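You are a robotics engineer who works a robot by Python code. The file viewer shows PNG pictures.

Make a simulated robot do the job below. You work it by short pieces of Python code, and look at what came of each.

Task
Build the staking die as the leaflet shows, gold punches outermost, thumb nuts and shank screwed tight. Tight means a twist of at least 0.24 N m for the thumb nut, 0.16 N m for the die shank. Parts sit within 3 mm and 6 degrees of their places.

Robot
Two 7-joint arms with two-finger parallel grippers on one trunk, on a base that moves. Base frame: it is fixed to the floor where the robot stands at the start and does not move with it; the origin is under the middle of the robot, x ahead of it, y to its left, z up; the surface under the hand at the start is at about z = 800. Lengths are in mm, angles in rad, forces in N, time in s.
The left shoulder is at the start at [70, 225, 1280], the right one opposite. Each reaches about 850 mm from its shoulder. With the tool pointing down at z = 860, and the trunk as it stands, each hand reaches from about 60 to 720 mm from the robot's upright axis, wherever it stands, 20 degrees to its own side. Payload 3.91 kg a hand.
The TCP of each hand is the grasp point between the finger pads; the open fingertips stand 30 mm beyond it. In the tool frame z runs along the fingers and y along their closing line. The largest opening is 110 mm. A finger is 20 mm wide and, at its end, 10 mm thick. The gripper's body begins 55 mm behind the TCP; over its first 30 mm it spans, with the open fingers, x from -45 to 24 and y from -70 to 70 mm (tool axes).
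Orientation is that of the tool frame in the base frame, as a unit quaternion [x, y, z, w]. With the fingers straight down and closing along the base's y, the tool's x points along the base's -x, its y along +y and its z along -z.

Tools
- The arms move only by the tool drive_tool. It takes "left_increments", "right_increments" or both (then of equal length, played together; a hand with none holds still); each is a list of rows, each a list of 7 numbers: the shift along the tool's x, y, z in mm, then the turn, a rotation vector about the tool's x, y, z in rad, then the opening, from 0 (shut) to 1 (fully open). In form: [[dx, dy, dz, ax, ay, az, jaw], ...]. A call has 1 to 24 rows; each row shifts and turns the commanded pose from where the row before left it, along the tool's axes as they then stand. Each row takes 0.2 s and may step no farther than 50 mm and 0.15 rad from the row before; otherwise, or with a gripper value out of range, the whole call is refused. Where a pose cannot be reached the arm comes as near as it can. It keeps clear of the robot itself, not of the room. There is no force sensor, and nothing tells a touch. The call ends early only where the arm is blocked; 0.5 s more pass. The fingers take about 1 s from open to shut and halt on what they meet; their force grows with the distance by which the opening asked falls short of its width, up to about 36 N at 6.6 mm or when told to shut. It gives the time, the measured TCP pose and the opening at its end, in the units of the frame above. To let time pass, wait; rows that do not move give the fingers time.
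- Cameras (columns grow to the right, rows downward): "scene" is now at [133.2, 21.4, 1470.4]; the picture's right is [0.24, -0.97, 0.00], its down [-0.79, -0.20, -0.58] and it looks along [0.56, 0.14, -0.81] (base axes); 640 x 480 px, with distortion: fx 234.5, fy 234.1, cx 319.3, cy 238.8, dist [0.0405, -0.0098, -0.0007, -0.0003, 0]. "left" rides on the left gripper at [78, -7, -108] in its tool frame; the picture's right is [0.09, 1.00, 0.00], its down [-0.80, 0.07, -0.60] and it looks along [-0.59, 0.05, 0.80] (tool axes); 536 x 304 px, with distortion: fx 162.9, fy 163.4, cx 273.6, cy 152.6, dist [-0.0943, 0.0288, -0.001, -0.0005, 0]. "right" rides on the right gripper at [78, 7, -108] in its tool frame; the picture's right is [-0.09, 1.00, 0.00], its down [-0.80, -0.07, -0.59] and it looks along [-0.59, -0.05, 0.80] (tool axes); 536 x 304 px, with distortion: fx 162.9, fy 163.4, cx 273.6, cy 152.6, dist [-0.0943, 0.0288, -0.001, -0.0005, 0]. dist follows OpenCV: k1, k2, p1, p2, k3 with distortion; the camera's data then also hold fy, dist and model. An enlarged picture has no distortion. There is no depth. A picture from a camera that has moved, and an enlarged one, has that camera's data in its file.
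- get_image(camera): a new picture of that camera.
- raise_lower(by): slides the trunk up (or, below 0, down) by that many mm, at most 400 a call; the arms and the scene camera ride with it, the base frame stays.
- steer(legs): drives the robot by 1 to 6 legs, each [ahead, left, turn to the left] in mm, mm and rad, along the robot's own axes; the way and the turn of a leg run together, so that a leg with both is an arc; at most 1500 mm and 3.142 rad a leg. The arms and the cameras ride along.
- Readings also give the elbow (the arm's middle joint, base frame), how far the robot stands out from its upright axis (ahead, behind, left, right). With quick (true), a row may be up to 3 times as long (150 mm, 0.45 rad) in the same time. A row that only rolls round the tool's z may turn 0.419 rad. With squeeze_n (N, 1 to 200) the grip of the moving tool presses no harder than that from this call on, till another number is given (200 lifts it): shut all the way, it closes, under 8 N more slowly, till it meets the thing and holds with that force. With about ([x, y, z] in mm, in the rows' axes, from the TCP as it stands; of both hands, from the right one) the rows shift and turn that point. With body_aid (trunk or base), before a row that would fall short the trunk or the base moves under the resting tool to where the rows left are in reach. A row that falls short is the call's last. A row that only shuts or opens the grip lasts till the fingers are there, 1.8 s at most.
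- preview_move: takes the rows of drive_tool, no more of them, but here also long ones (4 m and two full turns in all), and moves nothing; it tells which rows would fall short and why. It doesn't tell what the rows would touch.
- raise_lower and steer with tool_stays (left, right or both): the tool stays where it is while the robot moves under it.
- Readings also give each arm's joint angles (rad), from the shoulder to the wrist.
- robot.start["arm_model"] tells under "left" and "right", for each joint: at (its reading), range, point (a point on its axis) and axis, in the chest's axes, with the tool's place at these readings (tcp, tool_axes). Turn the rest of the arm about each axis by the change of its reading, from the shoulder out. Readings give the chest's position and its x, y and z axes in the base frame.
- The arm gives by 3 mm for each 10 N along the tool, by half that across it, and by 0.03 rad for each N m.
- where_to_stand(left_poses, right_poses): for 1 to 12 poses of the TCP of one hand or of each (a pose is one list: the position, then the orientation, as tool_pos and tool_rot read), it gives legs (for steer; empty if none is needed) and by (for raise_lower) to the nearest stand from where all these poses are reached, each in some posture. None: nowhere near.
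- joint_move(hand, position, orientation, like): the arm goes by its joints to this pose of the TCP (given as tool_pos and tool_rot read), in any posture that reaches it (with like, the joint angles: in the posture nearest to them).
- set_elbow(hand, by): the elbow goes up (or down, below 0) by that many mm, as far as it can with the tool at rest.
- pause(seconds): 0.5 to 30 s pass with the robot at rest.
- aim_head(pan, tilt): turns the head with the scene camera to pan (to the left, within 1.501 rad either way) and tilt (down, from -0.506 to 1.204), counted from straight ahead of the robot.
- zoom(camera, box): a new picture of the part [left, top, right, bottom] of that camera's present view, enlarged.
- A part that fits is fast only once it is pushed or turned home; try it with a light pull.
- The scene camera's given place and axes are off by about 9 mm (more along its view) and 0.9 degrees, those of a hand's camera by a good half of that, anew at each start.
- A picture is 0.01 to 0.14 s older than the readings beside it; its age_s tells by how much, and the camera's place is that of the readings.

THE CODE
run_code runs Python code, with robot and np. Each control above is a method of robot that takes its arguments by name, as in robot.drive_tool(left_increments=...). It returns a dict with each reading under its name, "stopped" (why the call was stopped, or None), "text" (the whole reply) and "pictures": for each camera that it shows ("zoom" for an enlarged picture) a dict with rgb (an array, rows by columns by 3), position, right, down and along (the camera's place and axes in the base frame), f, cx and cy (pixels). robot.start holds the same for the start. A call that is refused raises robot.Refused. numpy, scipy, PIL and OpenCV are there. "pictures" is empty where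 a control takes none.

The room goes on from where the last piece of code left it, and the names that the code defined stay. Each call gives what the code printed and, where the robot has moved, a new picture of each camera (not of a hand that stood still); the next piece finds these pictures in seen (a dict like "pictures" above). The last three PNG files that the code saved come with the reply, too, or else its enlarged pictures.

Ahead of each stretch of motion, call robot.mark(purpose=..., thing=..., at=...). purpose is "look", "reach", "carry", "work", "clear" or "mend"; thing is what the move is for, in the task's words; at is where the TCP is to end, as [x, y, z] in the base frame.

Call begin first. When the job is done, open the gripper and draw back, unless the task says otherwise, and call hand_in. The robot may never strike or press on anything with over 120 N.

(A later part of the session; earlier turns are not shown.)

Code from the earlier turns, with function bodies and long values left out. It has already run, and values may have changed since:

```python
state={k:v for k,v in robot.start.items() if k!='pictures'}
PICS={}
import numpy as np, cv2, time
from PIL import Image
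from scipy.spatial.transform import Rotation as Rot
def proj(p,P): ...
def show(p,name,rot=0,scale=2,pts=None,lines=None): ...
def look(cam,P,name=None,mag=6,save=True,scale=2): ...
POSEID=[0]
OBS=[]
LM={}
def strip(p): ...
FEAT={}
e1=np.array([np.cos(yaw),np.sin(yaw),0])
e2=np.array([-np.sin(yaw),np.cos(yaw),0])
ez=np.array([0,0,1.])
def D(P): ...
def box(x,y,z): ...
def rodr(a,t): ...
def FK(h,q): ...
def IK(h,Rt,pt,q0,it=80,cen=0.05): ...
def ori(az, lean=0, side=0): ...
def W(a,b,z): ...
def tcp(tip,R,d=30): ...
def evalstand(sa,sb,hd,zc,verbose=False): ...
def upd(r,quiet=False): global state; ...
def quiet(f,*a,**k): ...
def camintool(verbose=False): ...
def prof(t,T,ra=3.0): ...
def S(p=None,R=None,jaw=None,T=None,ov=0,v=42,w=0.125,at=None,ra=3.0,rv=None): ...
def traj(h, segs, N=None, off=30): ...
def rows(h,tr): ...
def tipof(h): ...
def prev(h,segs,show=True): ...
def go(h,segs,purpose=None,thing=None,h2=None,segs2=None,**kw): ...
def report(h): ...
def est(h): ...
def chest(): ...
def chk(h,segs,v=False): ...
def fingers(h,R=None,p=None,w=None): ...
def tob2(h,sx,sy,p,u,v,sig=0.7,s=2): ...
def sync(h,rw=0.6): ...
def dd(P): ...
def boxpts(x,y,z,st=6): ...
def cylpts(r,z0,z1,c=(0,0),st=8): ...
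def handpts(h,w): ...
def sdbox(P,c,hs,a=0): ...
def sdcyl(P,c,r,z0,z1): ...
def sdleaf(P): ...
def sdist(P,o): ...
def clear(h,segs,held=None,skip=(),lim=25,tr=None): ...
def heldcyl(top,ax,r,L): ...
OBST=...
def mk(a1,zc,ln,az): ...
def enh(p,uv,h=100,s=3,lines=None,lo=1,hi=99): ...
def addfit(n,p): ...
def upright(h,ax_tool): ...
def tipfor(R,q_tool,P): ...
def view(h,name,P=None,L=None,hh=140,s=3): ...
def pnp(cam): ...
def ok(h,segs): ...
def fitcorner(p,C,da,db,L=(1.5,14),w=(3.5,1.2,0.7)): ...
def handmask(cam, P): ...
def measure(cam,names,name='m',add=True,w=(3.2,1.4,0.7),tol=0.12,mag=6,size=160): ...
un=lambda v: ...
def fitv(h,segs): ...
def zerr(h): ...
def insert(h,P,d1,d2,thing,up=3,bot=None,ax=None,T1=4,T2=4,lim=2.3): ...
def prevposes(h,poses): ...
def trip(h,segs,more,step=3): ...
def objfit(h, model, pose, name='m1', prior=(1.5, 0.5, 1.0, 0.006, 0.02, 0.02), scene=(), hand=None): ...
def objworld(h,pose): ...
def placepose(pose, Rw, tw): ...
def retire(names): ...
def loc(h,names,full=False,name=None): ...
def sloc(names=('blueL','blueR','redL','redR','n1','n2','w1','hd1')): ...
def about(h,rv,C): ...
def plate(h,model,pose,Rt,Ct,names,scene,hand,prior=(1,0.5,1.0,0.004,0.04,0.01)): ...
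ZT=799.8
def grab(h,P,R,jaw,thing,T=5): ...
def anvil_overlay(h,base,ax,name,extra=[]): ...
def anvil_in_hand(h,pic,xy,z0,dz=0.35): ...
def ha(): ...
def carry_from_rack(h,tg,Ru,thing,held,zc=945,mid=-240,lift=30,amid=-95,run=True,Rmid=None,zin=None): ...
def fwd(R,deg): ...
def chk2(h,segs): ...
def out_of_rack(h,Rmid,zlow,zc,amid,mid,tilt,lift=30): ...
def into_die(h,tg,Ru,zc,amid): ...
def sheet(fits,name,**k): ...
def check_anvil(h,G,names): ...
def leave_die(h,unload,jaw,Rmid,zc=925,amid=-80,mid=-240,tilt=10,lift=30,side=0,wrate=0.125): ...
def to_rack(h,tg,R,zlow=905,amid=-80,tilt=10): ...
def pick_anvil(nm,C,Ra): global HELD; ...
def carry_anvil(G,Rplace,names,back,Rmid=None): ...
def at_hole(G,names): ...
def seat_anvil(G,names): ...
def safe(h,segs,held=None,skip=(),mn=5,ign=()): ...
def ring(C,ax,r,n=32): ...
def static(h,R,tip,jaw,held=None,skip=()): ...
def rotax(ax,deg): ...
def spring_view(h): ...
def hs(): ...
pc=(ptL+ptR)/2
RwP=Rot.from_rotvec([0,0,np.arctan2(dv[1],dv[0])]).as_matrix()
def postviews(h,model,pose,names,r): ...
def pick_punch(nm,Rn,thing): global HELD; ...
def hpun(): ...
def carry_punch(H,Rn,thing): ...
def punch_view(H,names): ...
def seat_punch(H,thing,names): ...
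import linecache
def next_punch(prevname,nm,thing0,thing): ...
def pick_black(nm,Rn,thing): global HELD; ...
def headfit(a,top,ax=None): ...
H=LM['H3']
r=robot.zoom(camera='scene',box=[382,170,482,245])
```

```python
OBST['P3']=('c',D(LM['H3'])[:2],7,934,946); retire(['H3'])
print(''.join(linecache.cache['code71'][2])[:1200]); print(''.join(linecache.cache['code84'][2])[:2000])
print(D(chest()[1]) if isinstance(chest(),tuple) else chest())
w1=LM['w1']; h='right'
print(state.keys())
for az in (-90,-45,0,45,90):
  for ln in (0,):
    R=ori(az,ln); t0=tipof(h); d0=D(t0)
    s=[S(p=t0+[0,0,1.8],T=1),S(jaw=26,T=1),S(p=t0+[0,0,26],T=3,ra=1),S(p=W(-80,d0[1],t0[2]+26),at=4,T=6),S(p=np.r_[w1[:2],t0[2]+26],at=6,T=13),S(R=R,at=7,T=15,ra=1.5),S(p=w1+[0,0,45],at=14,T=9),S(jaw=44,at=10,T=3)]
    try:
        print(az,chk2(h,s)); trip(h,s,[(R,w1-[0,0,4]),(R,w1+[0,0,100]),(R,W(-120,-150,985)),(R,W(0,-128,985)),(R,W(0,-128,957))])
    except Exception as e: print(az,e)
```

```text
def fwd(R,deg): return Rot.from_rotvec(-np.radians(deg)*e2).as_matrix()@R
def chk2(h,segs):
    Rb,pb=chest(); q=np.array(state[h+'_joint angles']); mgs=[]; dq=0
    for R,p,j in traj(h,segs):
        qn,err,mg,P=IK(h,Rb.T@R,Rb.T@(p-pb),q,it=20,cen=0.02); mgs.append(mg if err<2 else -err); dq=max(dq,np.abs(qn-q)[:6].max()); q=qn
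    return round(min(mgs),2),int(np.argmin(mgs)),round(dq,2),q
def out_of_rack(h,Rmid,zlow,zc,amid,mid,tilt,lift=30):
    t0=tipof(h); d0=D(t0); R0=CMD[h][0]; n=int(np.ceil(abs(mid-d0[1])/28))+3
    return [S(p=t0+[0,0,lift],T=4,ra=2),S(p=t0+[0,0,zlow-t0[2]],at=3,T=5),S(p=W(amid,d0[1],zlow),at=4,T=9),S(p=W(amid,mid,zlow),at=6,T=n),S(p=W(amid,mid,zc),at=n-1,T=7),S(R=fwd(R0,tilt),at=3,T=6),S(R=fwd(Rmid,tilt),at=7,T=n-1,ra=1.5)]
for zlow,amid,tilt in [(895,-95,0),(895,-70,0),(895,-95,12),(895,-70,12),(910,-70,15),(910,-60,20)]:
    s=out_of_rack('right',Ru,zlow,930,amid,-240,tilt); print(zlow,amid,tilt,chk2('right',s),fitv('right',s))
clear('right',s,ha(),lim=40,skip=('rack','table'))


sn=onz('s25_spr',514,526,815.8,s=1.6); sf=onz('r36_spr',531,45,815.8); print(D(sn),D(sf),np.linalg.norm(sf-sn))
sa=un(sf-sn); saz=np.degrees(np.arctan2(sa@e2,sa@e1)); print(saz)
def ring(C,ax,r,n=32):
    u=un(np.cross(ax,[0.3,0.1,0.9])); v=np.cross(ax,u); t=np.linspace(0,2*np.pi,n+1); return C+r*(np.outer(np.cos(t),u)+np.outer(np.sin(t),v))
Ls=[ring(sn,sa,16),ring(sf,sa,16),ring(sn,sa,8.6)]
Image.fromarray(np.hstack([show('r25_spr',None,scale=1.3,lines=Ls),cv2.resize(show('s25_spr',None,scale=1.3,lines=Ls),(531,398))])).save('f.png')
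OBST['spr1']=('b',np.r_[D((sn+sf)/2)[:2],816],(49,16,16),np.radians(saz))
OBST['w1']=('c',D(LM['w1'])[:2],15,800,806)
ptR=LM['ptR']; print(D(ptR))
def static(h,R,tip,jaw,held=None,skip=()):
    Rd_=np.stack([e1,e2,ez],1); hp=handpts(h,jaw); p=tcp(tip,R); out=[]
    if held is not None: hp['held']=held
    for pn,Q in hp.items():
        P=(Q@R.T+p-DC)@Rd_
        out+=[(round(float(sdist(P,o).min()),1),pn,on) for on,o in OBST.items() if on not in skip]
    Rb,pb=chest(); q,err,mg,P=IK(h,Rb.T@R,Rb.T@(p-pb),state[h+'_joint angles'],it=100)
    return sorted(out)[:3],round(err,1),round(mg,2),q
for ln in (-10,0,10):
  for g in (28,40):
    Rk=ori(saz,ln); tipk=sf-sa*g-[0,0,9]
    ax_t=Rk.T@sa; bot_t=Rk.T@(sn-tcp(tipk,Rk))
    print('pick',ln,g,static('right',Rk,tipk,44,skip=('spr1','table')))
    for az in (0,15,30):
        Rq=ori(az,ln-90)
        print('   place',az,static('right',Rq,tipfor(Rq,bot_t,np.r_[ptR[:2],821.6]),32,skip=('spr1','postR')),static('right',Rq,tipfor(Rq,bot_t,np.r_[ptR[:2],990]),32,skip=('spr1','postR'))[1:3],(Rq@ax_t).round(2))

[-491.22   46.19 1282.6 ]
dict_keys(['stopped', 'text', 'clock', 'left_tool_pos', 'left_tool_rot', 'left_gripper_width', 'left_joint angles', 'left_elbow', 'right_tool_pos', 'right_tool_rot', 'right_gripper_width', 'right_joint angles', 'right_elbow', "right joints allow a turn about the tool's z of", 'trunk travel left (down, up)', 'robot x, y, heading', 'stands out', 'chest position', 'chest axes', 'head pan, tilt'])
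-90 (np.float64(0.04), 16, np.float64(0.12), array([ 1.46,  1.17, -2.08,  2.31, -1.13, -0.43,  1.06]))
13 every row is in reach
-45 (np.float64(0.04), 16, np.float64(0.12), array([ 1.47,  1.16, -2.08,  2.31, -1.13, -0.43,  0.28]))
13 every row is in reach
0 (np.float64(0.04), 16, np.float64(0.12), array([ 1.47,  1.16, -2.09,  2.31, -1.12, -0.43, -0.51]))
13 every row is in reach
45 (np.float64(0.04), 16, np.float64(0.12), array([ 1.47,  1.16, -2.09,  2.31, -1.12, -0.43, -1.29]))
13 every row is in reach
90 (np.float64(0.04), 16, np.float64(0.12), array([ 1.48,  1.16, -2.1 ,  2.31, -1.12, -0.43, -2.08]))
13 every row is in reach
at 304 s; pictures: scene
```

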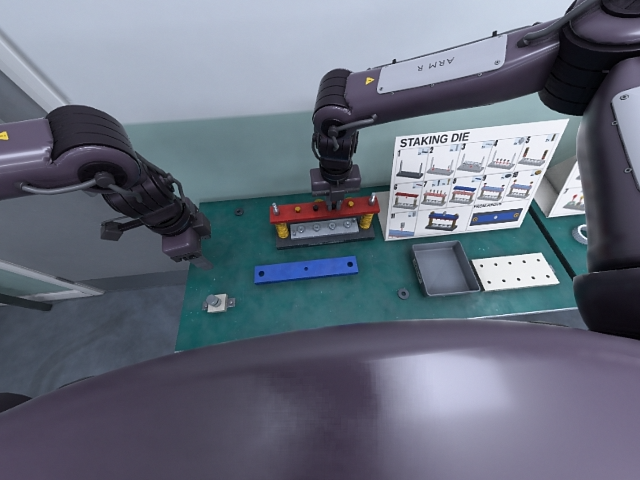

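```python
h='right'; R=ori(0,0); t0=tipof(h); d0=D(t0); z1=t0[2]+27
s=[S(p=t0+[0,0,1.8],T=1),S(jaw=26,T=1),S(p=t0+[0,0,27],T=3,ra=1),S(p=W(-80,d0[1],z1),at=4,T=6),S(p=np.r_[w1[:2],z1],at=7,T=14),S(p=np.r_[w1[:2],880],at=8,T=10),S(p=w1+[0,0,40],at=18,T=5),S(jaw=42,at=10,T=3)]
print(chk2(h,s)); trip(h,s,[(R,w1-[0,0,4])]); print(static(h,R,w1-[0,0,4],42,skip=('table','w1')))
go(h,safe(h,s,mn=9,ign=(('finger','P3'),('finger','red'))),'reach','washer')
R,p=loc('right',['blueL','blueC','blueR','w1','bFR','bFL','c1','c4','hd2'],name='m1')
b=look('scene',W(0,0,930),'sa',mag=5,scale=1.5)
```

```text
(np.float64(0.15), 18, np.float64(0.1), array([ 1.43,  1.17, -2.07,  2.31, -1.11, -0.46, -0.52]))
9 every row is in reach
([(10.7, 'finger', 'tray'), (49.4, 'body', 'tray'), (91.4, 'cam', 'tray')], np.float64(0.0), np.float64(0.33), array([ 1.12,  1.15, -1.86,  2.18, -1.06, -0.54, -0.66]))
(23, np.float64(23.7), np.float64(0.0)) [(-3.7, 'finger', 'P3', 2), (-0.1, 'finger', 'red', 1), (14.2, 'finger', 'P2', 2), (14.2, 'finger', 'P4', 2), (18.3, 'finger', 'tray', 23)]
#96 t=310.1 right tip [-224.6 -194.3  844.2] err [-0.4 -0.7 -1.4] rot [ 1.  3. -1.] w 42.6 q [ 1.53  1.17 -2.16  2.34 -1.09 -0.44 -0.5 ]
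pnp right [-0.87  0.   -0.58] [ 3.9  -0.03 -0.8 ] cost 21.5 4
loc ['blueR', 'w1', 'c1', 'c4'] bad [] tip [-225.17 -193.42  843.62] vs cmd [-1.02  0.27 -2.01] rot [ 5.1  3.7 -2.6]
at 310 s; pictures: scene, right, m1.png, sa.png
```

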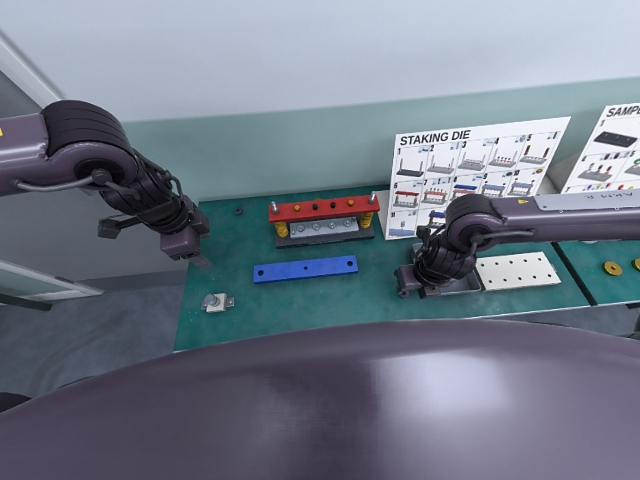

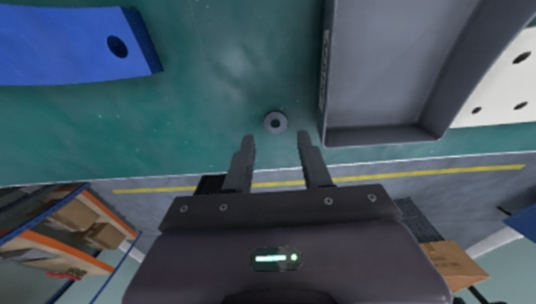

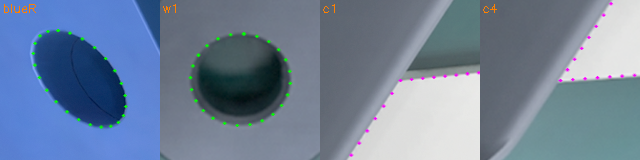

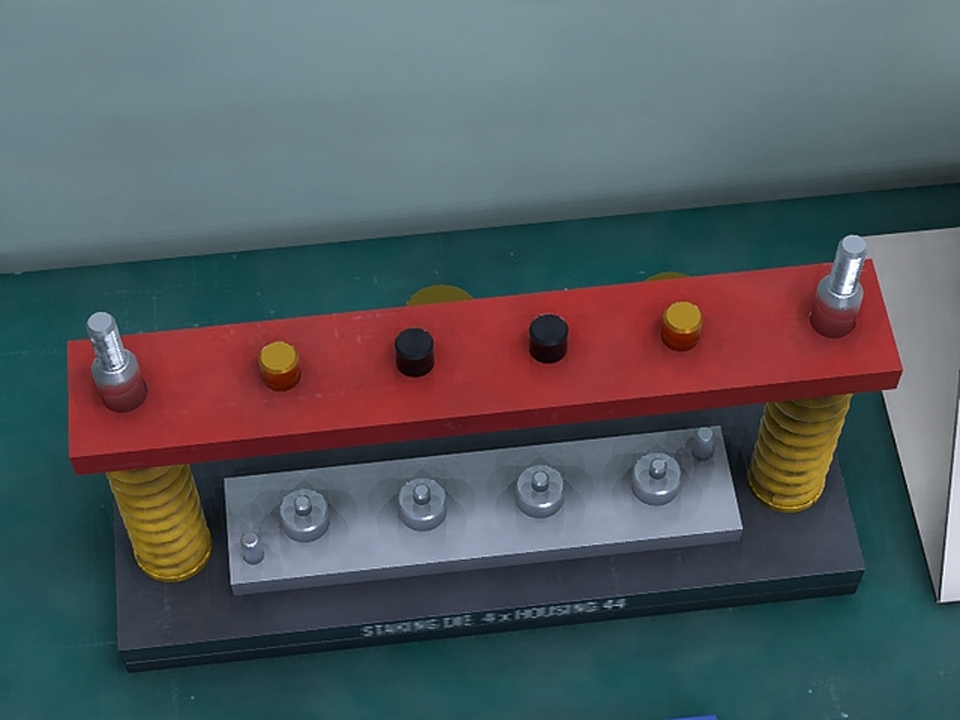

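```python
OBS[:]=[o for o in OBS if not(o['n'] in ('c1','c4') and o['p']['view']==('right',POSEID[0]))]
quiet(pnp,'right')
h='left'; BN=['blueL','blueC','blueR']
print(FEAT['blueC'],FEAT['blueL'])
quiet(sloc,('blueL','blueR','blueC','w2','hd2','c2','HcBL','HcBR')); loc('left',['blueL','blueC','blueR','w2','HcFL','HcBL','bFL']); sync('left',0.8)
bc=(LM['blueL']+LM['blueR'])/2; ba=un(LM['blueR']-LM['blueL']); ba[2]=0; baz=np.degrees(np.arctan2(-ba@e2,-ba@e1)); print(D(bc),D(LM['blueC']),baz,np.linalg.norm(LM['blueR']-LM['blueL']))
OBST['blue']=('b',np.r_[D(bc)[:2],810.7],(25,150,11),np.radians(baz-90))
Rb_=ori(baz,0); t0=tipof('left'); d0=D(t0); pre=np.r_[bc[:2],850]
s=[S(p=np.r_[bc[:2],t0[2]],T=11,jaw=66),S(R=Rb_,at=0,T=9,ra=1.5),S(p=pre,at=3,T=11)]
print(chk2('left',s))
trip('left',s,[(Rb_,np.r_[bc[:2],802]),(Rb_,np.r_[bc[:2],900]),(Rb_,W(-110,20,980)),(ori(90,0),W(-80,0,995)),(ori(90,0),W(0,0,995)),(ori(90,0),W(0,0,935))])
go('left',safe('left',s,mn=9),'reach','blue plate')
R,p=loc('left',BN+['bFR','bFL','HcFR','w1','GcFR'],name='m1')
a=look('left',bc+ba*30,'ra',mag=2,save=False); bb=np.cross(ez,ba); show(a,'a',scale=1.5,lines=[np.array([bc+ba*x+bb*y for x,y in ((-60,-25),(148,-25),(148,25),(-60,25))])])
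```

```text
{'r': 5.5, 'outer': True} {'r': 8.42, 'outer': True}
pnp left [ 0.07  0.05 -0.2 ] [ 0.43 -0.78 -2.34] cost 0.8 2
loc ['blueL', 'bFL'] bad ['w2'] tip [-114.36  281.45  971.11] vs cmd [ 0.64  1.45 -0.82] rot [ 2.  -1.1 -3.9]
[-126.18   68.3   821.54] [-126.12   68.3   821.57] 89.55513709774335 255.97832669838454
(np.float64(0.21), 0, np.float64(0.1), array([ 1.65,  0.22, -2.11,  1.84, -1.04, -0.06,  1.58]))
11 every row is in reach
(14, np.float64(30.7), np.float64(0.024)) []
#97 t=313.2 left tip [-126.1   65.8  851.4] err [ 0.1 -2.5  1.4] rot [ 0. -0. -1.] w 66.5 q [ 1.67  0.21 -2.1   1.86 -1.05 -0.06  1.6 ]
pnp left [0.77 0.15 0.12] [ 0.43 -1.95  0.42] cost 0.7 2
loc ['blueC', 'bFL'] bad [] tip [-125.99   66.5   850.85] vs cmd [ 0.19 -1.8   0.85] rot [ 0.  -0.4 -2. ]
at 313 s; pictures: scene, left, m1.png, a.png
```

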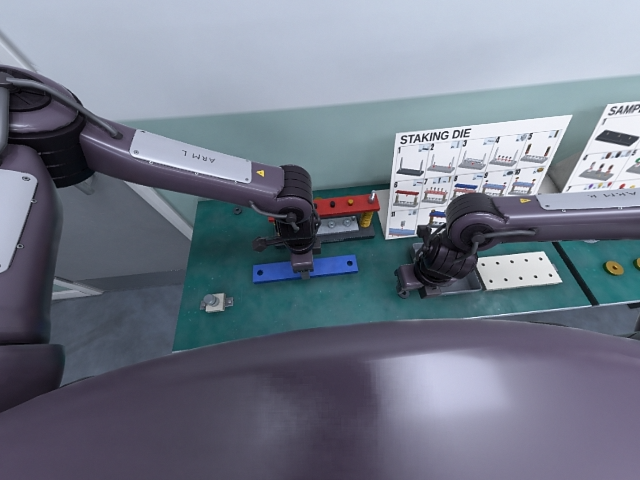

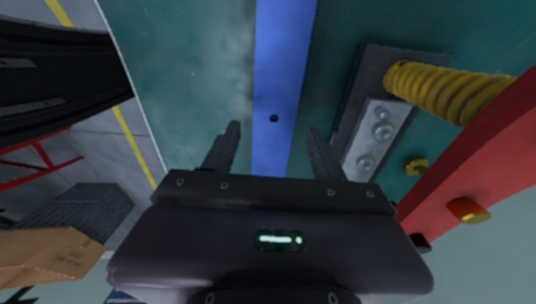

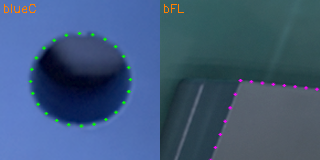

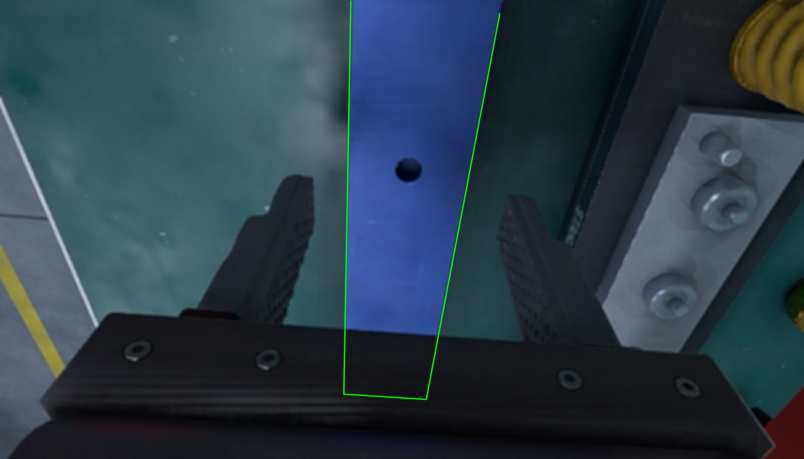

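```python
sync('left',1.0); print(static('left',Rb_,np.r_[bc[:2],ZT+2.5],60,skip=('table','blue')))
grab('left',np.r_[bc[:2],ZT+2.5],Rb_,60,'blue plate',T=6)
R,p=loc('left',['bFL','blueC','GcFL'])
quiet(sloc,('blueL','blueR','w2','hd2','c2','HcBR','HcFR','ha1','c3'))
OBS[:]=[o for o in OBS if not(o['n'] in BN and o['p']['view'][1]==POSEID[0])]
BM={n:(np.array([x,0,0.]),dict(r=r_,outer=True)) for n,x,r_ in zip(BN,(-128,0,128),(8.42,5.5,8.42))}
Rw=np.stack([ba,bb,ez],1); BP=(R.T@Rw,R.T@(np.r_[bc[:2],821.6]-p))
BP=objfit('left',BM,BP,'m1',prior=(1.0,1.0,0.5,0.003,0.003,0.02),hand=['blueC'],scene=['blueL','blueR']); print(BP[1],state['left_gripper_width'])
Rw_,tw_=objworld('left',BP); print(D(tw_),Rot.from_matrix(Rw_@Rw.T).as_rotvec()*1000)
```

```text
([(34.1, 'finger', 'base'), (40.0, 'body', 'red'), (54.1, 'finger', 'grey')], np.float64(0.0), np.float64(0.39), array([ 1.47,  0.24, -2.06,  1.74, -1.07, -0.18,  1.47]))
#98 t=316.1 left tip [-126.6   71.4  801.9] err [-0.3  3.1 -0.4] rot [-2.  4.  4.] w 50.0 q [ 1.57  0.18 -2.18  1.77 -0.97 -0.11  1.55]
pnp left [ 1.39  1.41 -0.43] [ 2.14 -1.36  2.67] cost 3.5 2
loc ['blueC', 'GcFL'] bad ['bFL'] tip [-126.08   70.17  802.23] vs cmd [ 0.11  1.87 -0.07] rot [1.3 4.  7.8]
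obj shift [ 0.05  0.05 -0.11] rot [-0.    0.15  0.72] res [('lblueC', [-0.01, -0.0]), ('sblueL', [0.06, -0.1]), ('sblueR', [-0.07, -0.09])] bad []
[-1.88 -0.13 10.74] 50.0
[-126.14   68.25  821.49] [0.15 0.02 0.72]
at 316 s; pictures: scene, left, m1.png
```

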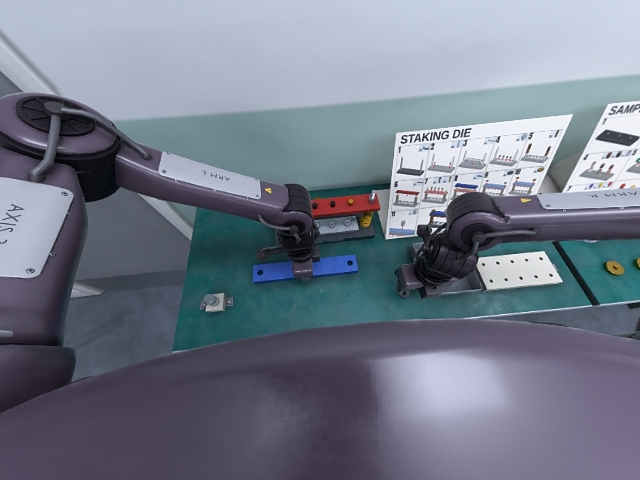

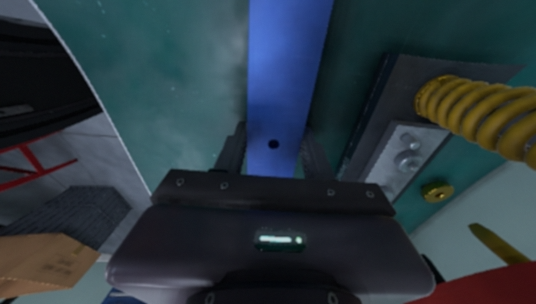

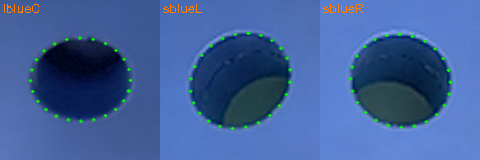

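```python
retire(BN); OBST.pop('blue'); sync('left',0.6)
OBST['rhand']=('b',(-198,-194,1000),(80,72,160))
heldB=boxpts((-150,150),(-25,25),(-22,0))@BP[0].T+BP[1]
Rp,tp=placepose(BP,RwP,pc+[0,0,22+8]); t0=tipof('left'); dp=D(tp); d0=D(t0)
s=[S(p=np.r_[t0[:2],tp[2]+8],T=13,ra=3),S(p=W(-85,d0[1],tp[2]+8),at=5,T=8),S(R=Rp,at=4,T=8),S(p=np.r_[tp[:2],tp[2]+8],at=10,T=10),S(p=tp,at=17,T=4)]
print(chk2('left',s)); go('left',safe('left',s,heldB,skip=('table',),mn=7),'carry','blue plate')
SL=('w2','hd2','c2','c3','ha1','c4','bFR','bFL','hd1')
def plate2(h,model,pose,Rt,Ct,names,scene,hand,prior=(1,0.5,1.0,0.004,0.04,0.01)):
    loc(h,names,name='m0'); sloc(SL)
    pose=objfit(h,model,pose,'m1',prior=prior,scene=scene,hand=hand)
    Rw,tw=objworld(h,pose); rv=Rot.from_matrix(Rw@Rt.T).as_rotvec(); print('PLATE',D(tw)-D(Ct),'rot e1,e2,z',np.array([rv@e1,rv@e2,rv[2]])*1000)
    return pose
BP=plate2('left',BM,BP,RwP,pc,['n1','n2','w1','bFR','bFL','bBR','bBL'],['blueL','blueR'],['blueC'],prior=(1,0.5,1.0,0.004,0.02,0.01))
postviews('left',BM,BP,['blueL','blueR'],8.42)
```

```text
(np.float64(0.35), 6, np.float64(0.07), array([ 1.99, -0.04, -2.12,  1.41, -1.07,  0.5 ,  1.46]))
(21, np.float64(21.0), np.float64(0.002)) [(9.4, 'held', 'postL', 21), (9.4, 'held', 'postR', 21)]
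#99 t=321.1 left tip [ -2.4   0.4 988.8] err [-1.3 -1.7  1.6] rot [-0.  3. -0.] w 49.7 q [ 1.9   0.   -1.97  1.38 -1.24  0.39  1.39]
pnp left [ 0.04 -0.06 -0.41] [ 1.21 -0.84  0.62] cost 0.3 2
loc ['n1', 'w1'] bad ['bFR', 'bBR'] tip [ -1.7    1.48 987.25] vs cmd [-0.72 -0.57  0.07] rot [-0.5  2.  -1. ]
pnp scene [-0.18 -0.74  0.17] [ 0.74 -0.21  0.3 ] cost 5.8 9
obj shift [ 0.28  0.11 -0.37] rot [  0.   -10.95  -6.8 ] res [('lblueC', [0.01, 0.02]), ('sblueL', [-0.18, 0.12]), ('sblueR', [0.04, 0.08])] bad []
PLATE [-0.57 -0.84 29.7 ] rot e1,e2,z [-11.12   2.1   -7.74]
blueL hole vs post [ 0.5  -0.71 28.25]
blueR hole vs post [-1.51 -0.97 31.11]
at 321 s; pictures: scene, left, m0.png, m1.png, f.png
```

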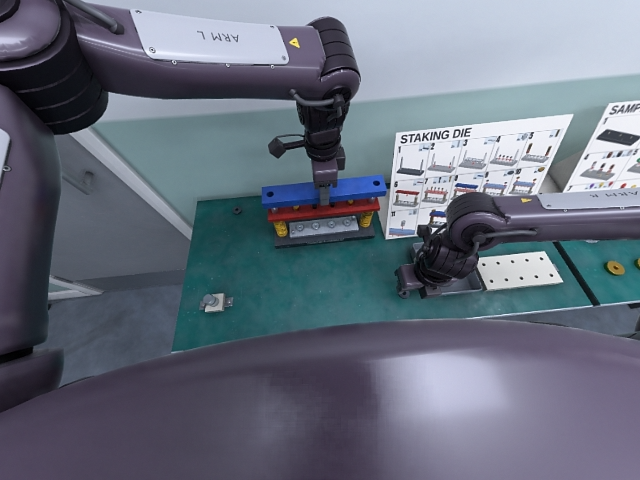

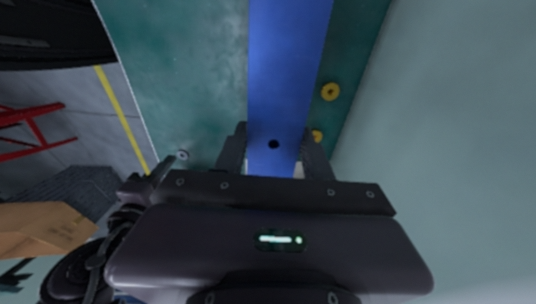

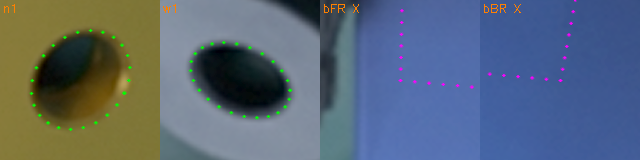

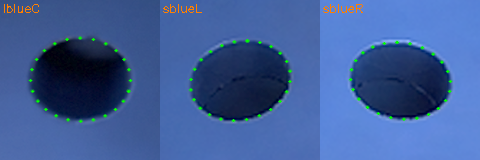

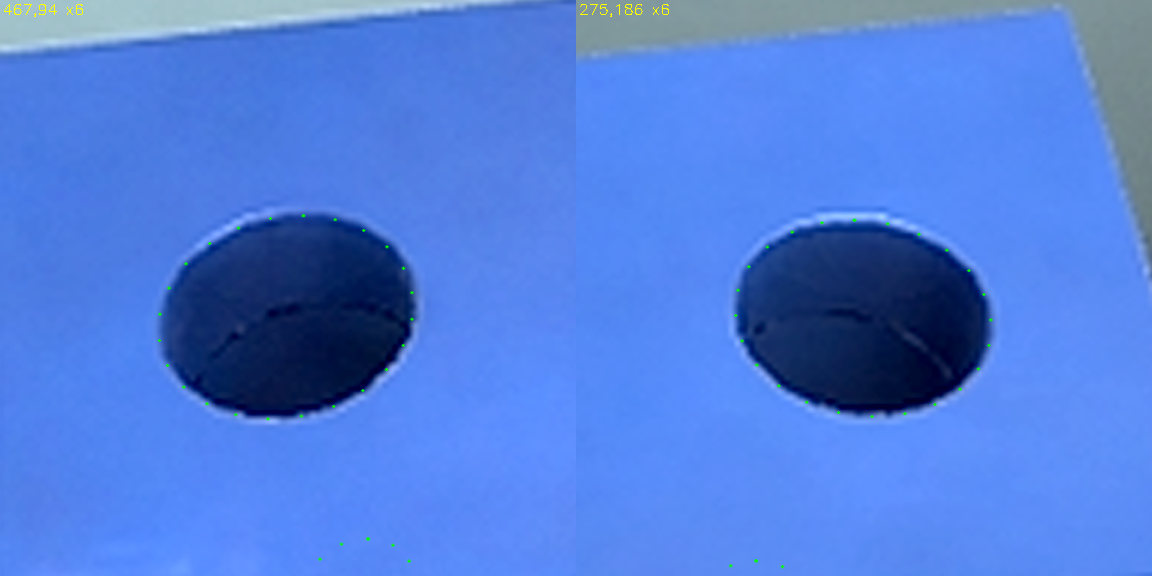

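```python
from scipy.optimize import least_squares
from scipy.ndimage import map_coordinates, gaussian_filter
Rw,tw=objworld('left',BP)
def edgepts(a,Pts,nrm,wid=1.6,ch=None):
    im=gaussian_filter(np.array(a['rgb'] if isinstance(a,dict) else PICS[a]['rgb']).astype(float),(1,1,0)); g=im[...,2]-im[...,1]*0.8
    out=[]
    for P in Pts:
        ts=np.linspace(-wid,wid,65); uv=np.array([proj(a,P+nrm*t) for t in ts])
        if uv.min()<3 or uv[:,0].max()>g.shape[1]-3 or uv[:,1].max()>g.shape[0]-3: out.append(np.nan); continue
        v=map_coordinates(g,[uv[:,1],uv[:,0]],order=1); d=-np.gradient(v); k=int(np.argmax(d)); 
        lo,hi=max(k-6,0),min(k+7,65); w=np.clip(d[lo:hi],0,None)**2; out.append((ts[lo:hi]*w).sum()/w.sum())
    return np.array(out)
for x0 in (-75,-50,-25,45):
  res=[]
  for sy in (-1,1):
    C=Rw@np.array([x0,25*sy,0])+tw
    try:
        a=look('left',C,'ra',save=False); e=edgepts(a,[C+Rw[:,0]*d for d in np.linspace(-8,8,9)],Rw[:,1]*sy); res.append(np.nanmedian(e).round(2))
    except Exception as ex: res.append(str(ex)[:40])
  print(x0,res)
```

```text
-75 [np.float64(0.7), np.float64(-0.63)]
-50 [np.float64(0.38), np.float64(-0.46)]
-25 [np.float64(0.06), np.float64(-0.28)]
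45 [np.float64(0.23), np.float64(0.22)]
at 321 s; pictures: 1251_zoom.png, 1252_zoom.png, 1253_zoom.png
```

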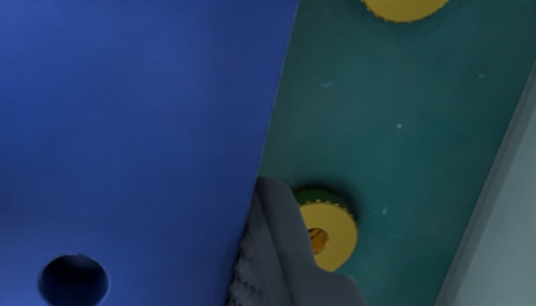

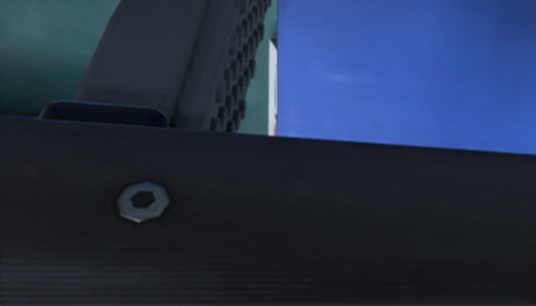

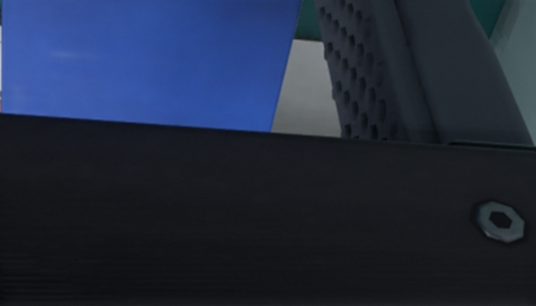

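```python
BP=(BP[0]@Rot.from_rotvec([0,0,0.0075]).as_matrix()@Rot.from_rotvec([0,0.0,0]).as_matrix(),BP[1])
BP=objfit('left',BM,BP,None,prior=(1,0.5,1.0,0.004,0.02,0.0008),scene=['blueL','blueR'],hand=['blueC'])
Rw,tw=objworld('left',BP); rv=Rot.from_matrix(Rw@RwP.T).as_rotvec(); print('PLATE',D(tw)-D(pc),'rot e1,e2,z',np.array([rv@e1,rv@e2,rv[2]])*1000)
def edgechk():
  Rw,tw=objworld('left',BP)
  for x0 in (-75,-50,-25,45):
    res=[]
    for sy in (-1,1):
      C=Rw@np.array([x0,25*sy,0])+tw
      a=look('left',C,'ra',save=False); e=edgepts(a,[C+Rw[:,0]*d for d in np.linspace(-8,8,9)],Rw[:,1]*sy); res.append(float(np.nanmedian(e).round(2)))
    print(x0,res)
edgechk()
b=look('scene',W(0,0,965),'sa',mag=4.5,save=False); show(b,'a',scale=2,lines=[np.array([Rw@np.array([x,y,z])+tw for x,y,z in ((-148,-25,0),(148,-25,0),(148,25,0),(-148,25,0),(-148,-25,0),(-148,-25,-22),(148,-25,-22),(148,-25,0))])])
```

```text
obj shift [ 0.18  0.03 -0.21] rot [-0.03  7.73 -0.29] res [('lblueC', [0.02, 0.05]), ('sblueL', [-0.16, 0.32]), ('sblueR', [-0.23, 0.14])] bad []
PLATE [-0.55 -1.02 29.49] rot e1,e2,z [-3.39  2.16 -0.54]
-75 [0.12, -0.2]
-50 [0.02, -0.16]
-25 [-0.07, -0.05]
45 [-0.29, -0.12]
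at 321 s; pictures: a.png
```

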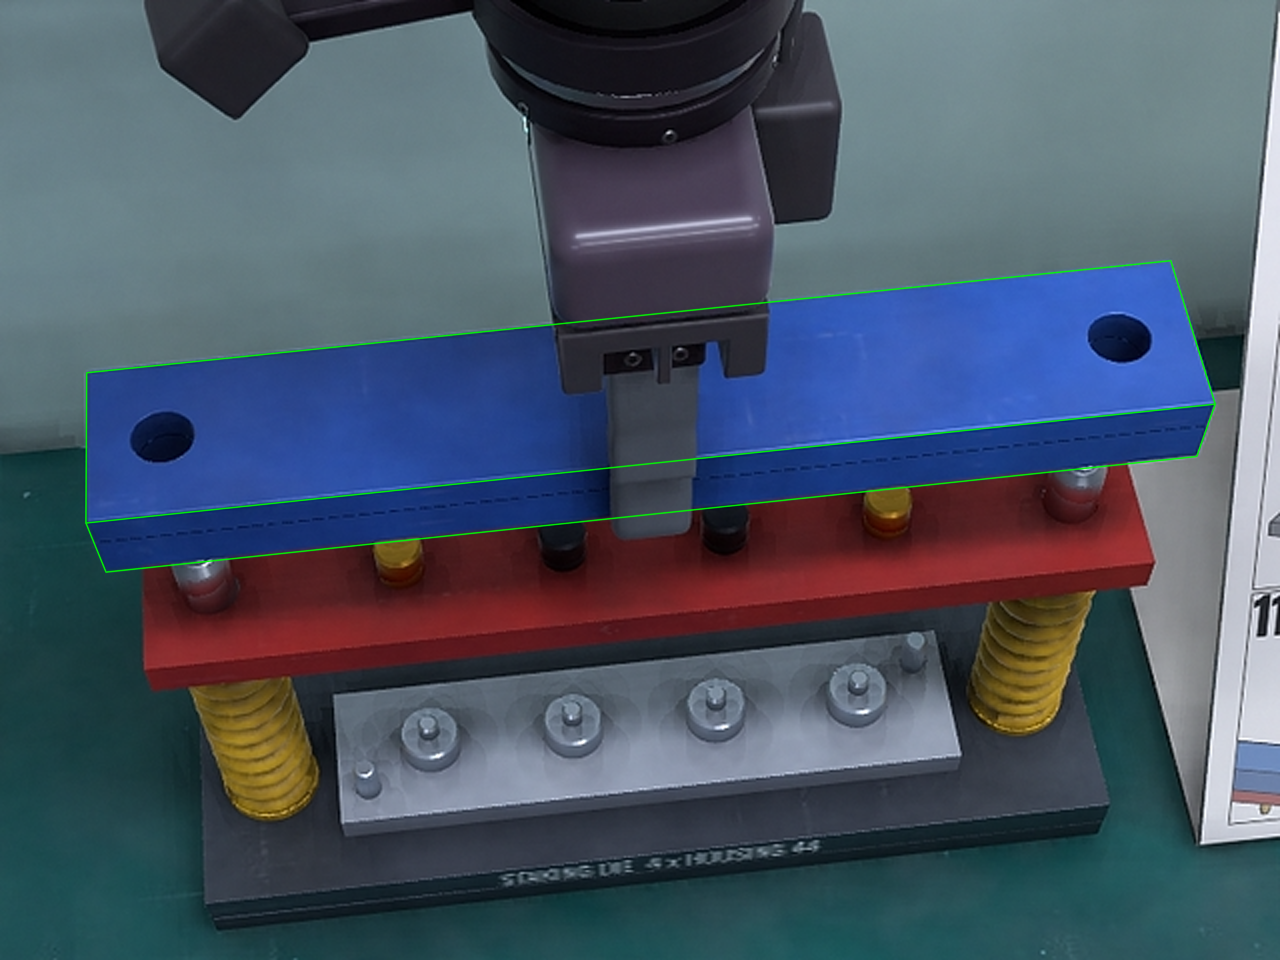

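```python
sync('left',1.0)
Rp,tp=placepose(BP,RwP,pc+[0,0,22+2]); _,tq=placepose(BP,RwP,np.r_[pc[:2],953.5+22])
go('left',[S(p=tp,R=Rp,T=3),S(p=tq,T=5,ra=1.5,ov=0.5)],'carry','blue plate')
BP=plate2('left',BM,BP,RwP,pc,['n1','n2','w1'],['blueL','blueR'],['blueC'],prior=(1,0.5,1.0,0.004,0.02,0.001))
postviews('left',BM,BP,['blueL','blueR'],8.42)
```

```text
#100 t=323.0 left tip [ -1.2   1.5 956.7] err [ 0.  -1.  -0.1] rot [-3.  3.  0.] w 49.7 q [ 1.84 -0.01 -2.    1.37 -1.2   0.35  1.39]
pnp left [0.27 0.26 0.06] [ 0.98 -1.19  0.68] cost 0.3 1
loc ['n1'] bad [] tip [ -1.32   1.91 956.36] vs cmd [-0.21 -0.65 -0.47] rot [-2.5  0.5 -0.1]
pnp scene [ 0.01 -0.56 -0.01] [ 0.44 -0.01  0.33] cost 5.2 8
obj shift [-0.31  0.01  0.34] rot [-0.    0.37 -0.18] res [('lblueC', [0.01, 0.02]), ('sblueL', [-0.08, 0.17]), ('sblueR', [-0.08, 0.11])] bad []
PLATE [-0.18 -0.29 -1.07] rot e1,e2,z [-2.03  0.87 -0.26]
blueL hole vs post [-0.06 -0.15 -1.36]
blueR hole vs post [-0.16 -0.43 -0.83]
at 323 s; pictures: scene, left, m0.png, m1.png, f.png
```

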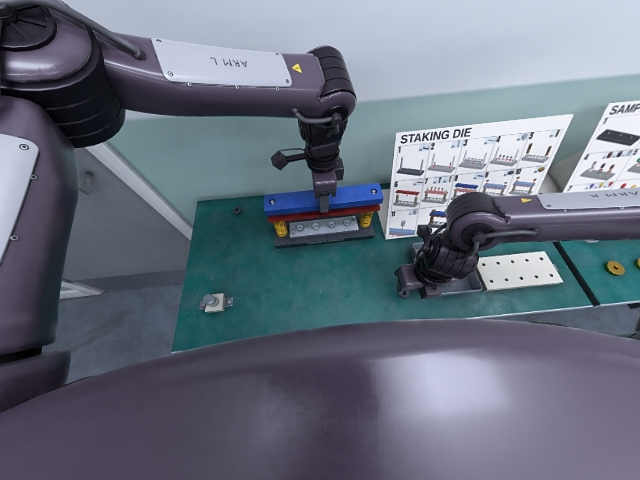

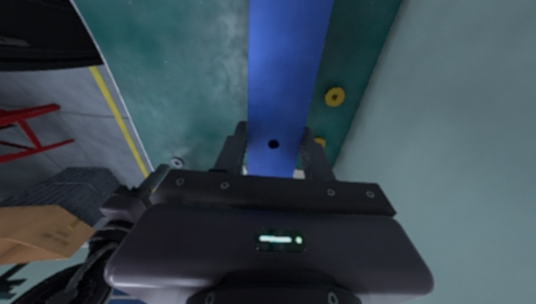

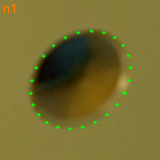

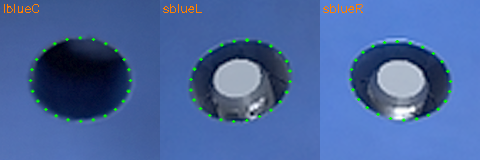

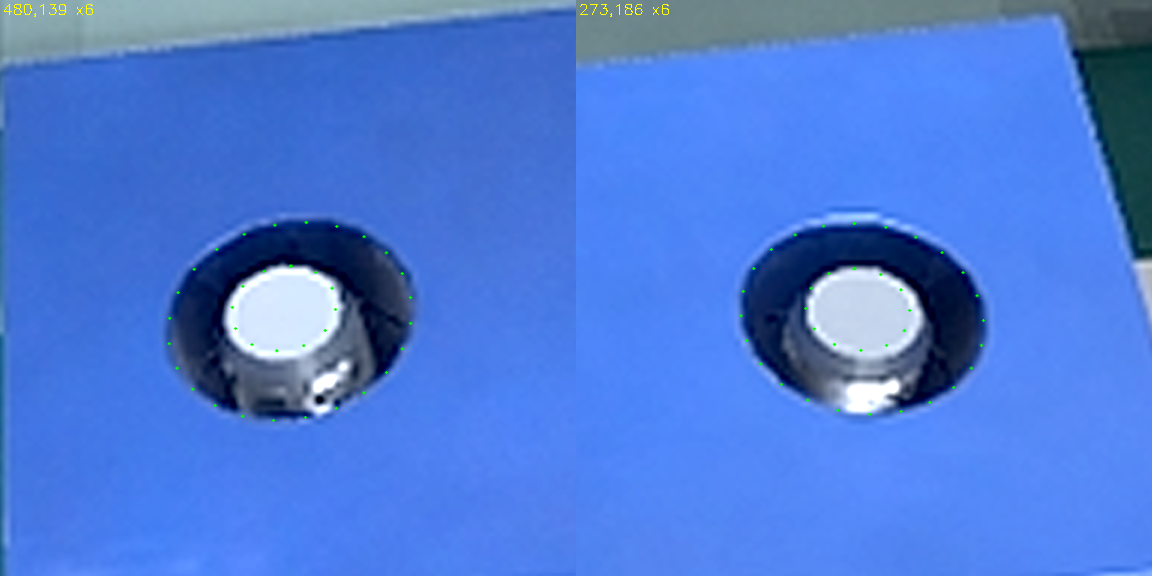

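```python
R1,_=about('left',0.0015*e1,tipof('left'))
go('left',[S(p=tipof('left')+0.2*e2+0.1*e1-[0,0,20.2],R=R1,T=9,ra=1.5)],'carry','blue plate'); print(zerr('left'))
BP=plate2('left',BM,BP,RwP,pc,['n1','n2','w1'],['blueL','blueR'],['blueC'],prior=(1,0.5,1.0,0.004,0.02,0.001))
Rw,tw=objworld('left',BP); print('top z',tw[2])
b=look('scene',W(0,0,935),'sa',mag=4.5,save=False); show(b,'a',scale=2)
```

```text
#101 t=325.2 left tip [ -1.7   2.9 938.1] err [-0.7  0.2  1.5] rot [-3. -2.  0.] w 49.7 q [ 1.81 -0.02 -2.03  1.36 -1.16  0.32  1.4 ]
1.0284839068207248
pnp left [-0.13  0.41 -0.15] [1.65 0.75 0.6 ] cost 0.4 1
loc ['n1'] bad [] tip [ -1.83   2.32 936.92] vs cmd [-0.81 -0.45  0.29] rot [-2.7 -3.4  0.4]
pnp scene [ 0.26 -0.53 -0.01] [0.21 0.47 0.35] cost 5.5 9
obj shift [ 0.05 -0.02 -0.15] rot [-0.01 -4.02  0.17] res [('lblueC', [-0.0, -0.01]), ('sblueL', [-0.06, -0.05]), ('sblueR', [0.18, -0.02])] bad []
PLATE [ -0.77   0.05 -20.66] rot e1,e2,z [-5.38 -2.89  0.35]
top z 955.7829599259361
at 325 s; pictures: scene, left, m0.png, m1.png, a.png
```

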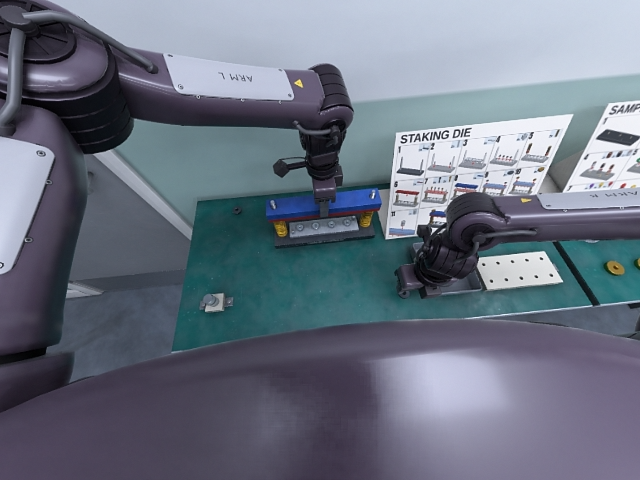

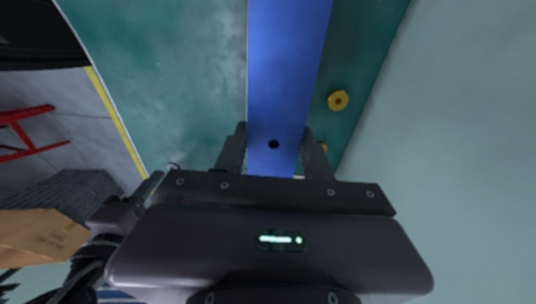

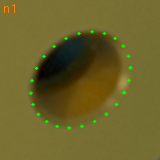

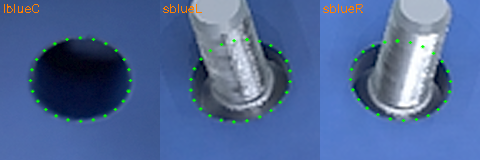

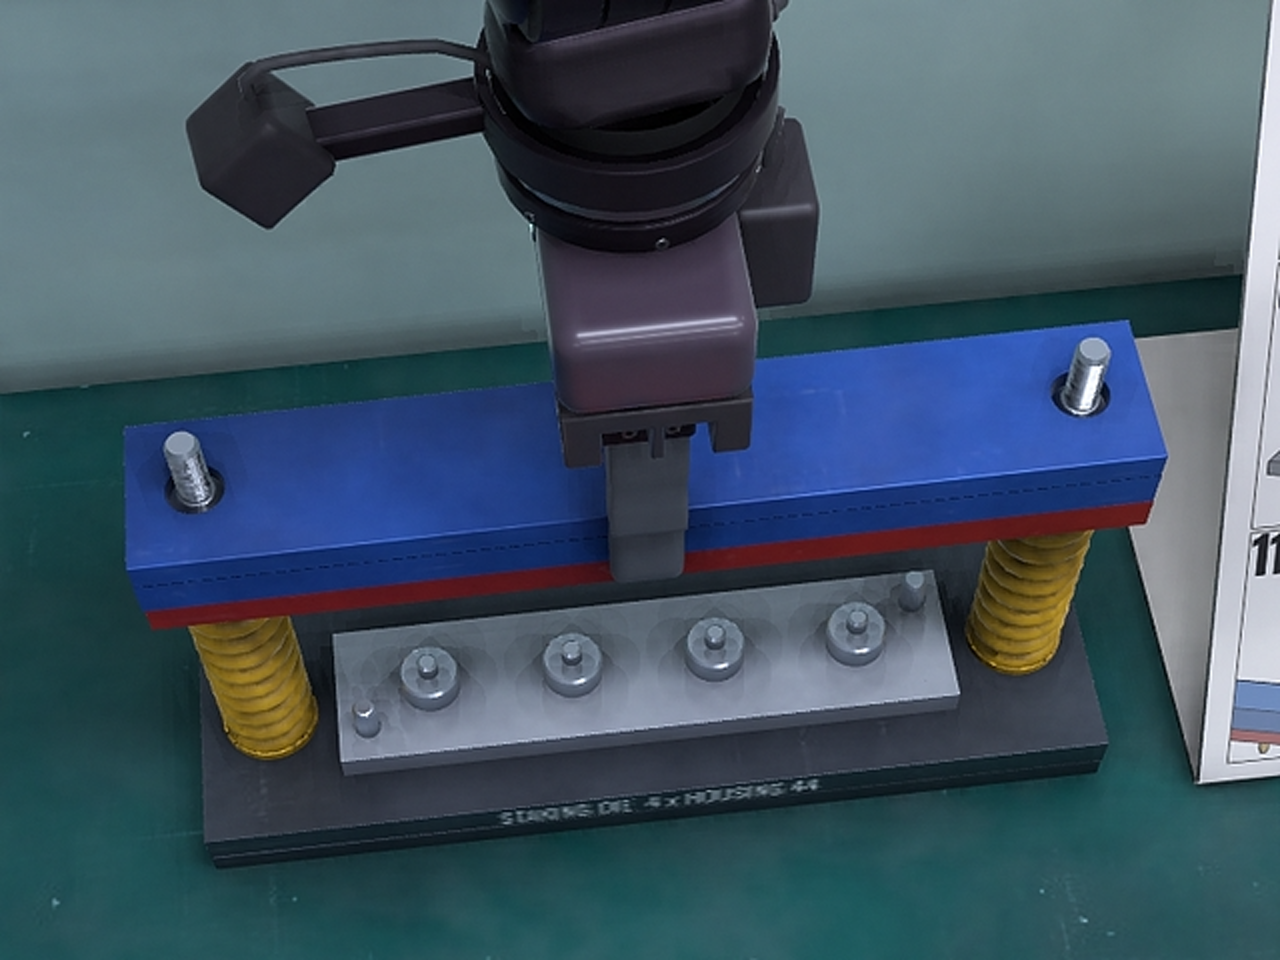

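```python
OBST['blue']=('b',(-1,0,944.9),(25,148,11))
for n in ('P1','P2','P3','P4'): OBST.pop(n)
OBST['postL']=('c',(-1,128),5,950,976.5); OBST['postR']=('c',(-1,-127.8),5,950,976.5)
w2=LM['w2']; h='left'
for ln in (3,5,7): print(ln,static(h,ori(180,ln),np.r_[w2[:2],ZT+2],42,skip=('table',)))
Rw2=ori(180,5); t0=tipof(h); d0=D(t0); z1=993
s=[S(p=t0+[0,0,0.6],T=1),S(jaw=66,T=1),S(p=np.r_[t0[:2],z1],T=4,ra=2),S(p=W(30,D(w2)[1],z1),at=5,T=13),S(R=Rw2,at=5,T=14,ra=1.2),S(jaw=44,at=8,T=3),S(p=W(30,D(w2)[1],845),at=14,T=10),S(p=np.r_[w2[:2],845]+Rw2[:,2]*[-40,-40,0],at=16,T=8)]
print(chk2(h,s)); trip(h,s,[(Rw2,np.r_[w2[:2],801]),(Rw2,W(80,270,900)),(Rw2,W(30,200,985)),(Rw2,W(0,128,985)),(Rw2,W(0,128,957))])
clear(h,s,lim=30)
```

```text
3 ([(9.3, 'body', 'wall'), (46.1, 'finger', 'wall'), (88.2, 'body', 'red')], np.float64(0.0), np.float64(0.39), array([ 1.4 ,  0.42, -1.95,  0.9 , -1.07,  0.12,  2.13]))
5 ([(15.4, 'body', 'wall'), (46.2, 'finger', 'wall'), (85.5, 'body', 'red')], np.float64(0.0), np.float64(0.41), array([ 1.39,  0.46, -1.91,  0.96, -1.05,  0.06,  2.13]))
7 ([(21.5, 'body', 'wall'), (46.3, 'finger', 'wall'), (82.9, 'body', 'red')], np.float64(0.0), np.float64(0.43), array([ 1.38,  0.5 , -1.88,  1.02, -1.04, -0.01,  2.14]))
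(np.float64(0.31), 15, np.float64(0.11), array([ 1.55,  0.5 , -2.04,  1.12, -1.05,  0.13,  2.25]))
13 every row is in reach
clearance [(-10.6, 'finger', 'blue', 2), (2.6, 'finger', 'red', 1), (15.9, 'finger', 'postL', 12), (18.8, 'body', 'wall', 24)]
at 325 s; pictures: scene
```

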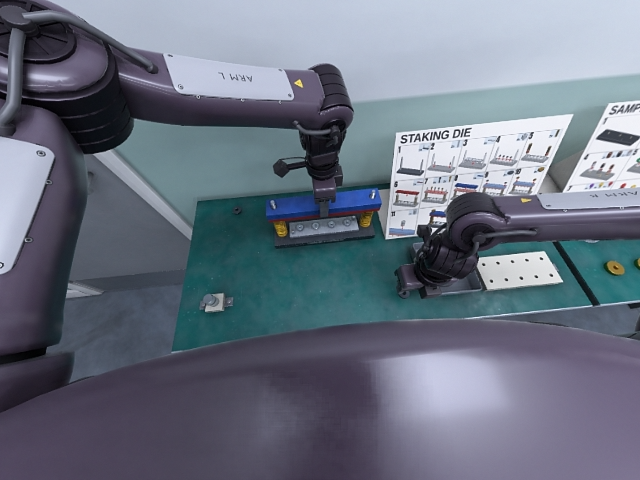

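```python
z1=998
s=[S(p=t0+[0,0,0.6],T=1),S(jaw=66,T=1),S(p=np.r_[t0[:2],z1],T=4,ra=2),S(p=W(30,D(w2)[1],z1),at=5,T=13),S(R=Rw2,at=5,T=14,ra=1.2),S(jaw=44,at=8,T=3),S(p=W(30,D(w2)[1],845),at=14,T=10),S(p=np.r_[w2[:2],845]+Rw2[:,2]*[-40,-40,0],at=16,T=8)]
go(h,safe(h,s,mn=9),'reach','washer')
quiet(sloc,SL)
Rw,tw=objworld('left',BP) if False else (RwP,np.r_[pc[:2],955.8])
for n in BN: LM['B'+n[-1]]=Rw@BM[n][0]+tw; FEAT['B'+n[-1]]=dict(BM[n][1])
for n,sx,sy in (('BcFL',-1,-1),('BcFR',1,-1),('BcBL',-1,1),('BcBR',1,1)):
    LM[n]=Rw@np.array([148*sx,25*sy,0])+tw; FEAT[n]=dict(r=6,da=-sx*Rw[:,0],db=-sy*Rw[:,1],sig=0.5)
F=measure('scene',['BC','BcFL','BcFR','BcBL','BcBR'],'m1',w=(1.8,1.0,0.7),add=False)
for f in F: print(f['n'],f['ok'],D(f['C']).round(2))
loc('left',['w2','bBL','n1','n2'],name='m0')
b=look('scene',W(0,0,935),'sa',mag=4.5,save=False); show(b,'a',scale=2)
```

```text
(24, np.float64(27.8), np.float64(0.122)) [(-10.6, 'finger', 'blue', 2), (2.6, 'finger', 'red', 1), (18.8, 'body', 'wall', 24), (20.9, 'finger', 'postL', 12)]
#102 t=331.5 left tip [108.9 275.9 846.4] err [ 0.5 -1.   1.4] rot [-4. -5. -3.] w 44.2 q [ 1.59  0.5  -2.1   1.17 -1.01  0.15  2.3 ]
s BC      [ -1.29   0.06 955.8 ] d [-0.26 -0.08] r 5.44 med 0.06 
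s BcFL    [-26.21 147.85 955.8 ] d [-0.22 -0.29] r 6.00 med 0.36 BAD
s BcFR    [ -26.2  -147.77  955.8 ] d [-0.13  0.09] r 6.00 med 0.13 
s BcBL    [ 23.68 147.69 955.8 ] d [-0.33 -0.43] r 6.00 med 0.10 
s BcBR    [  23.71 -147.83  955.8 ] d [-0.21  0.05] r 6.00 med 0.10 
BC True [ -1.29   0.06 955.8 ]
BcFL False [-26.21 147.85 955.8 ]
BcFR True [ -26.2  -147.77  955.8 ]
BcBL True [ 23.68 147.69 955.8 ]
BcBR True [  23.71 -147.83  955.8 ]
pnp left [ 0.05 -0.17  0.1 ] [-0.16  0.7   0.81] cost 0.1 3
loc ['w2', 'bBL', 'n1'] bad [] tip [107.36 275.87 846.  ] vs cmd [-0.97 -1.19  1.  ] rot [-5.8 -4.2 -0.5]
at 331 s; pictures: scene, left, m1.png, m0.png, a.png
```

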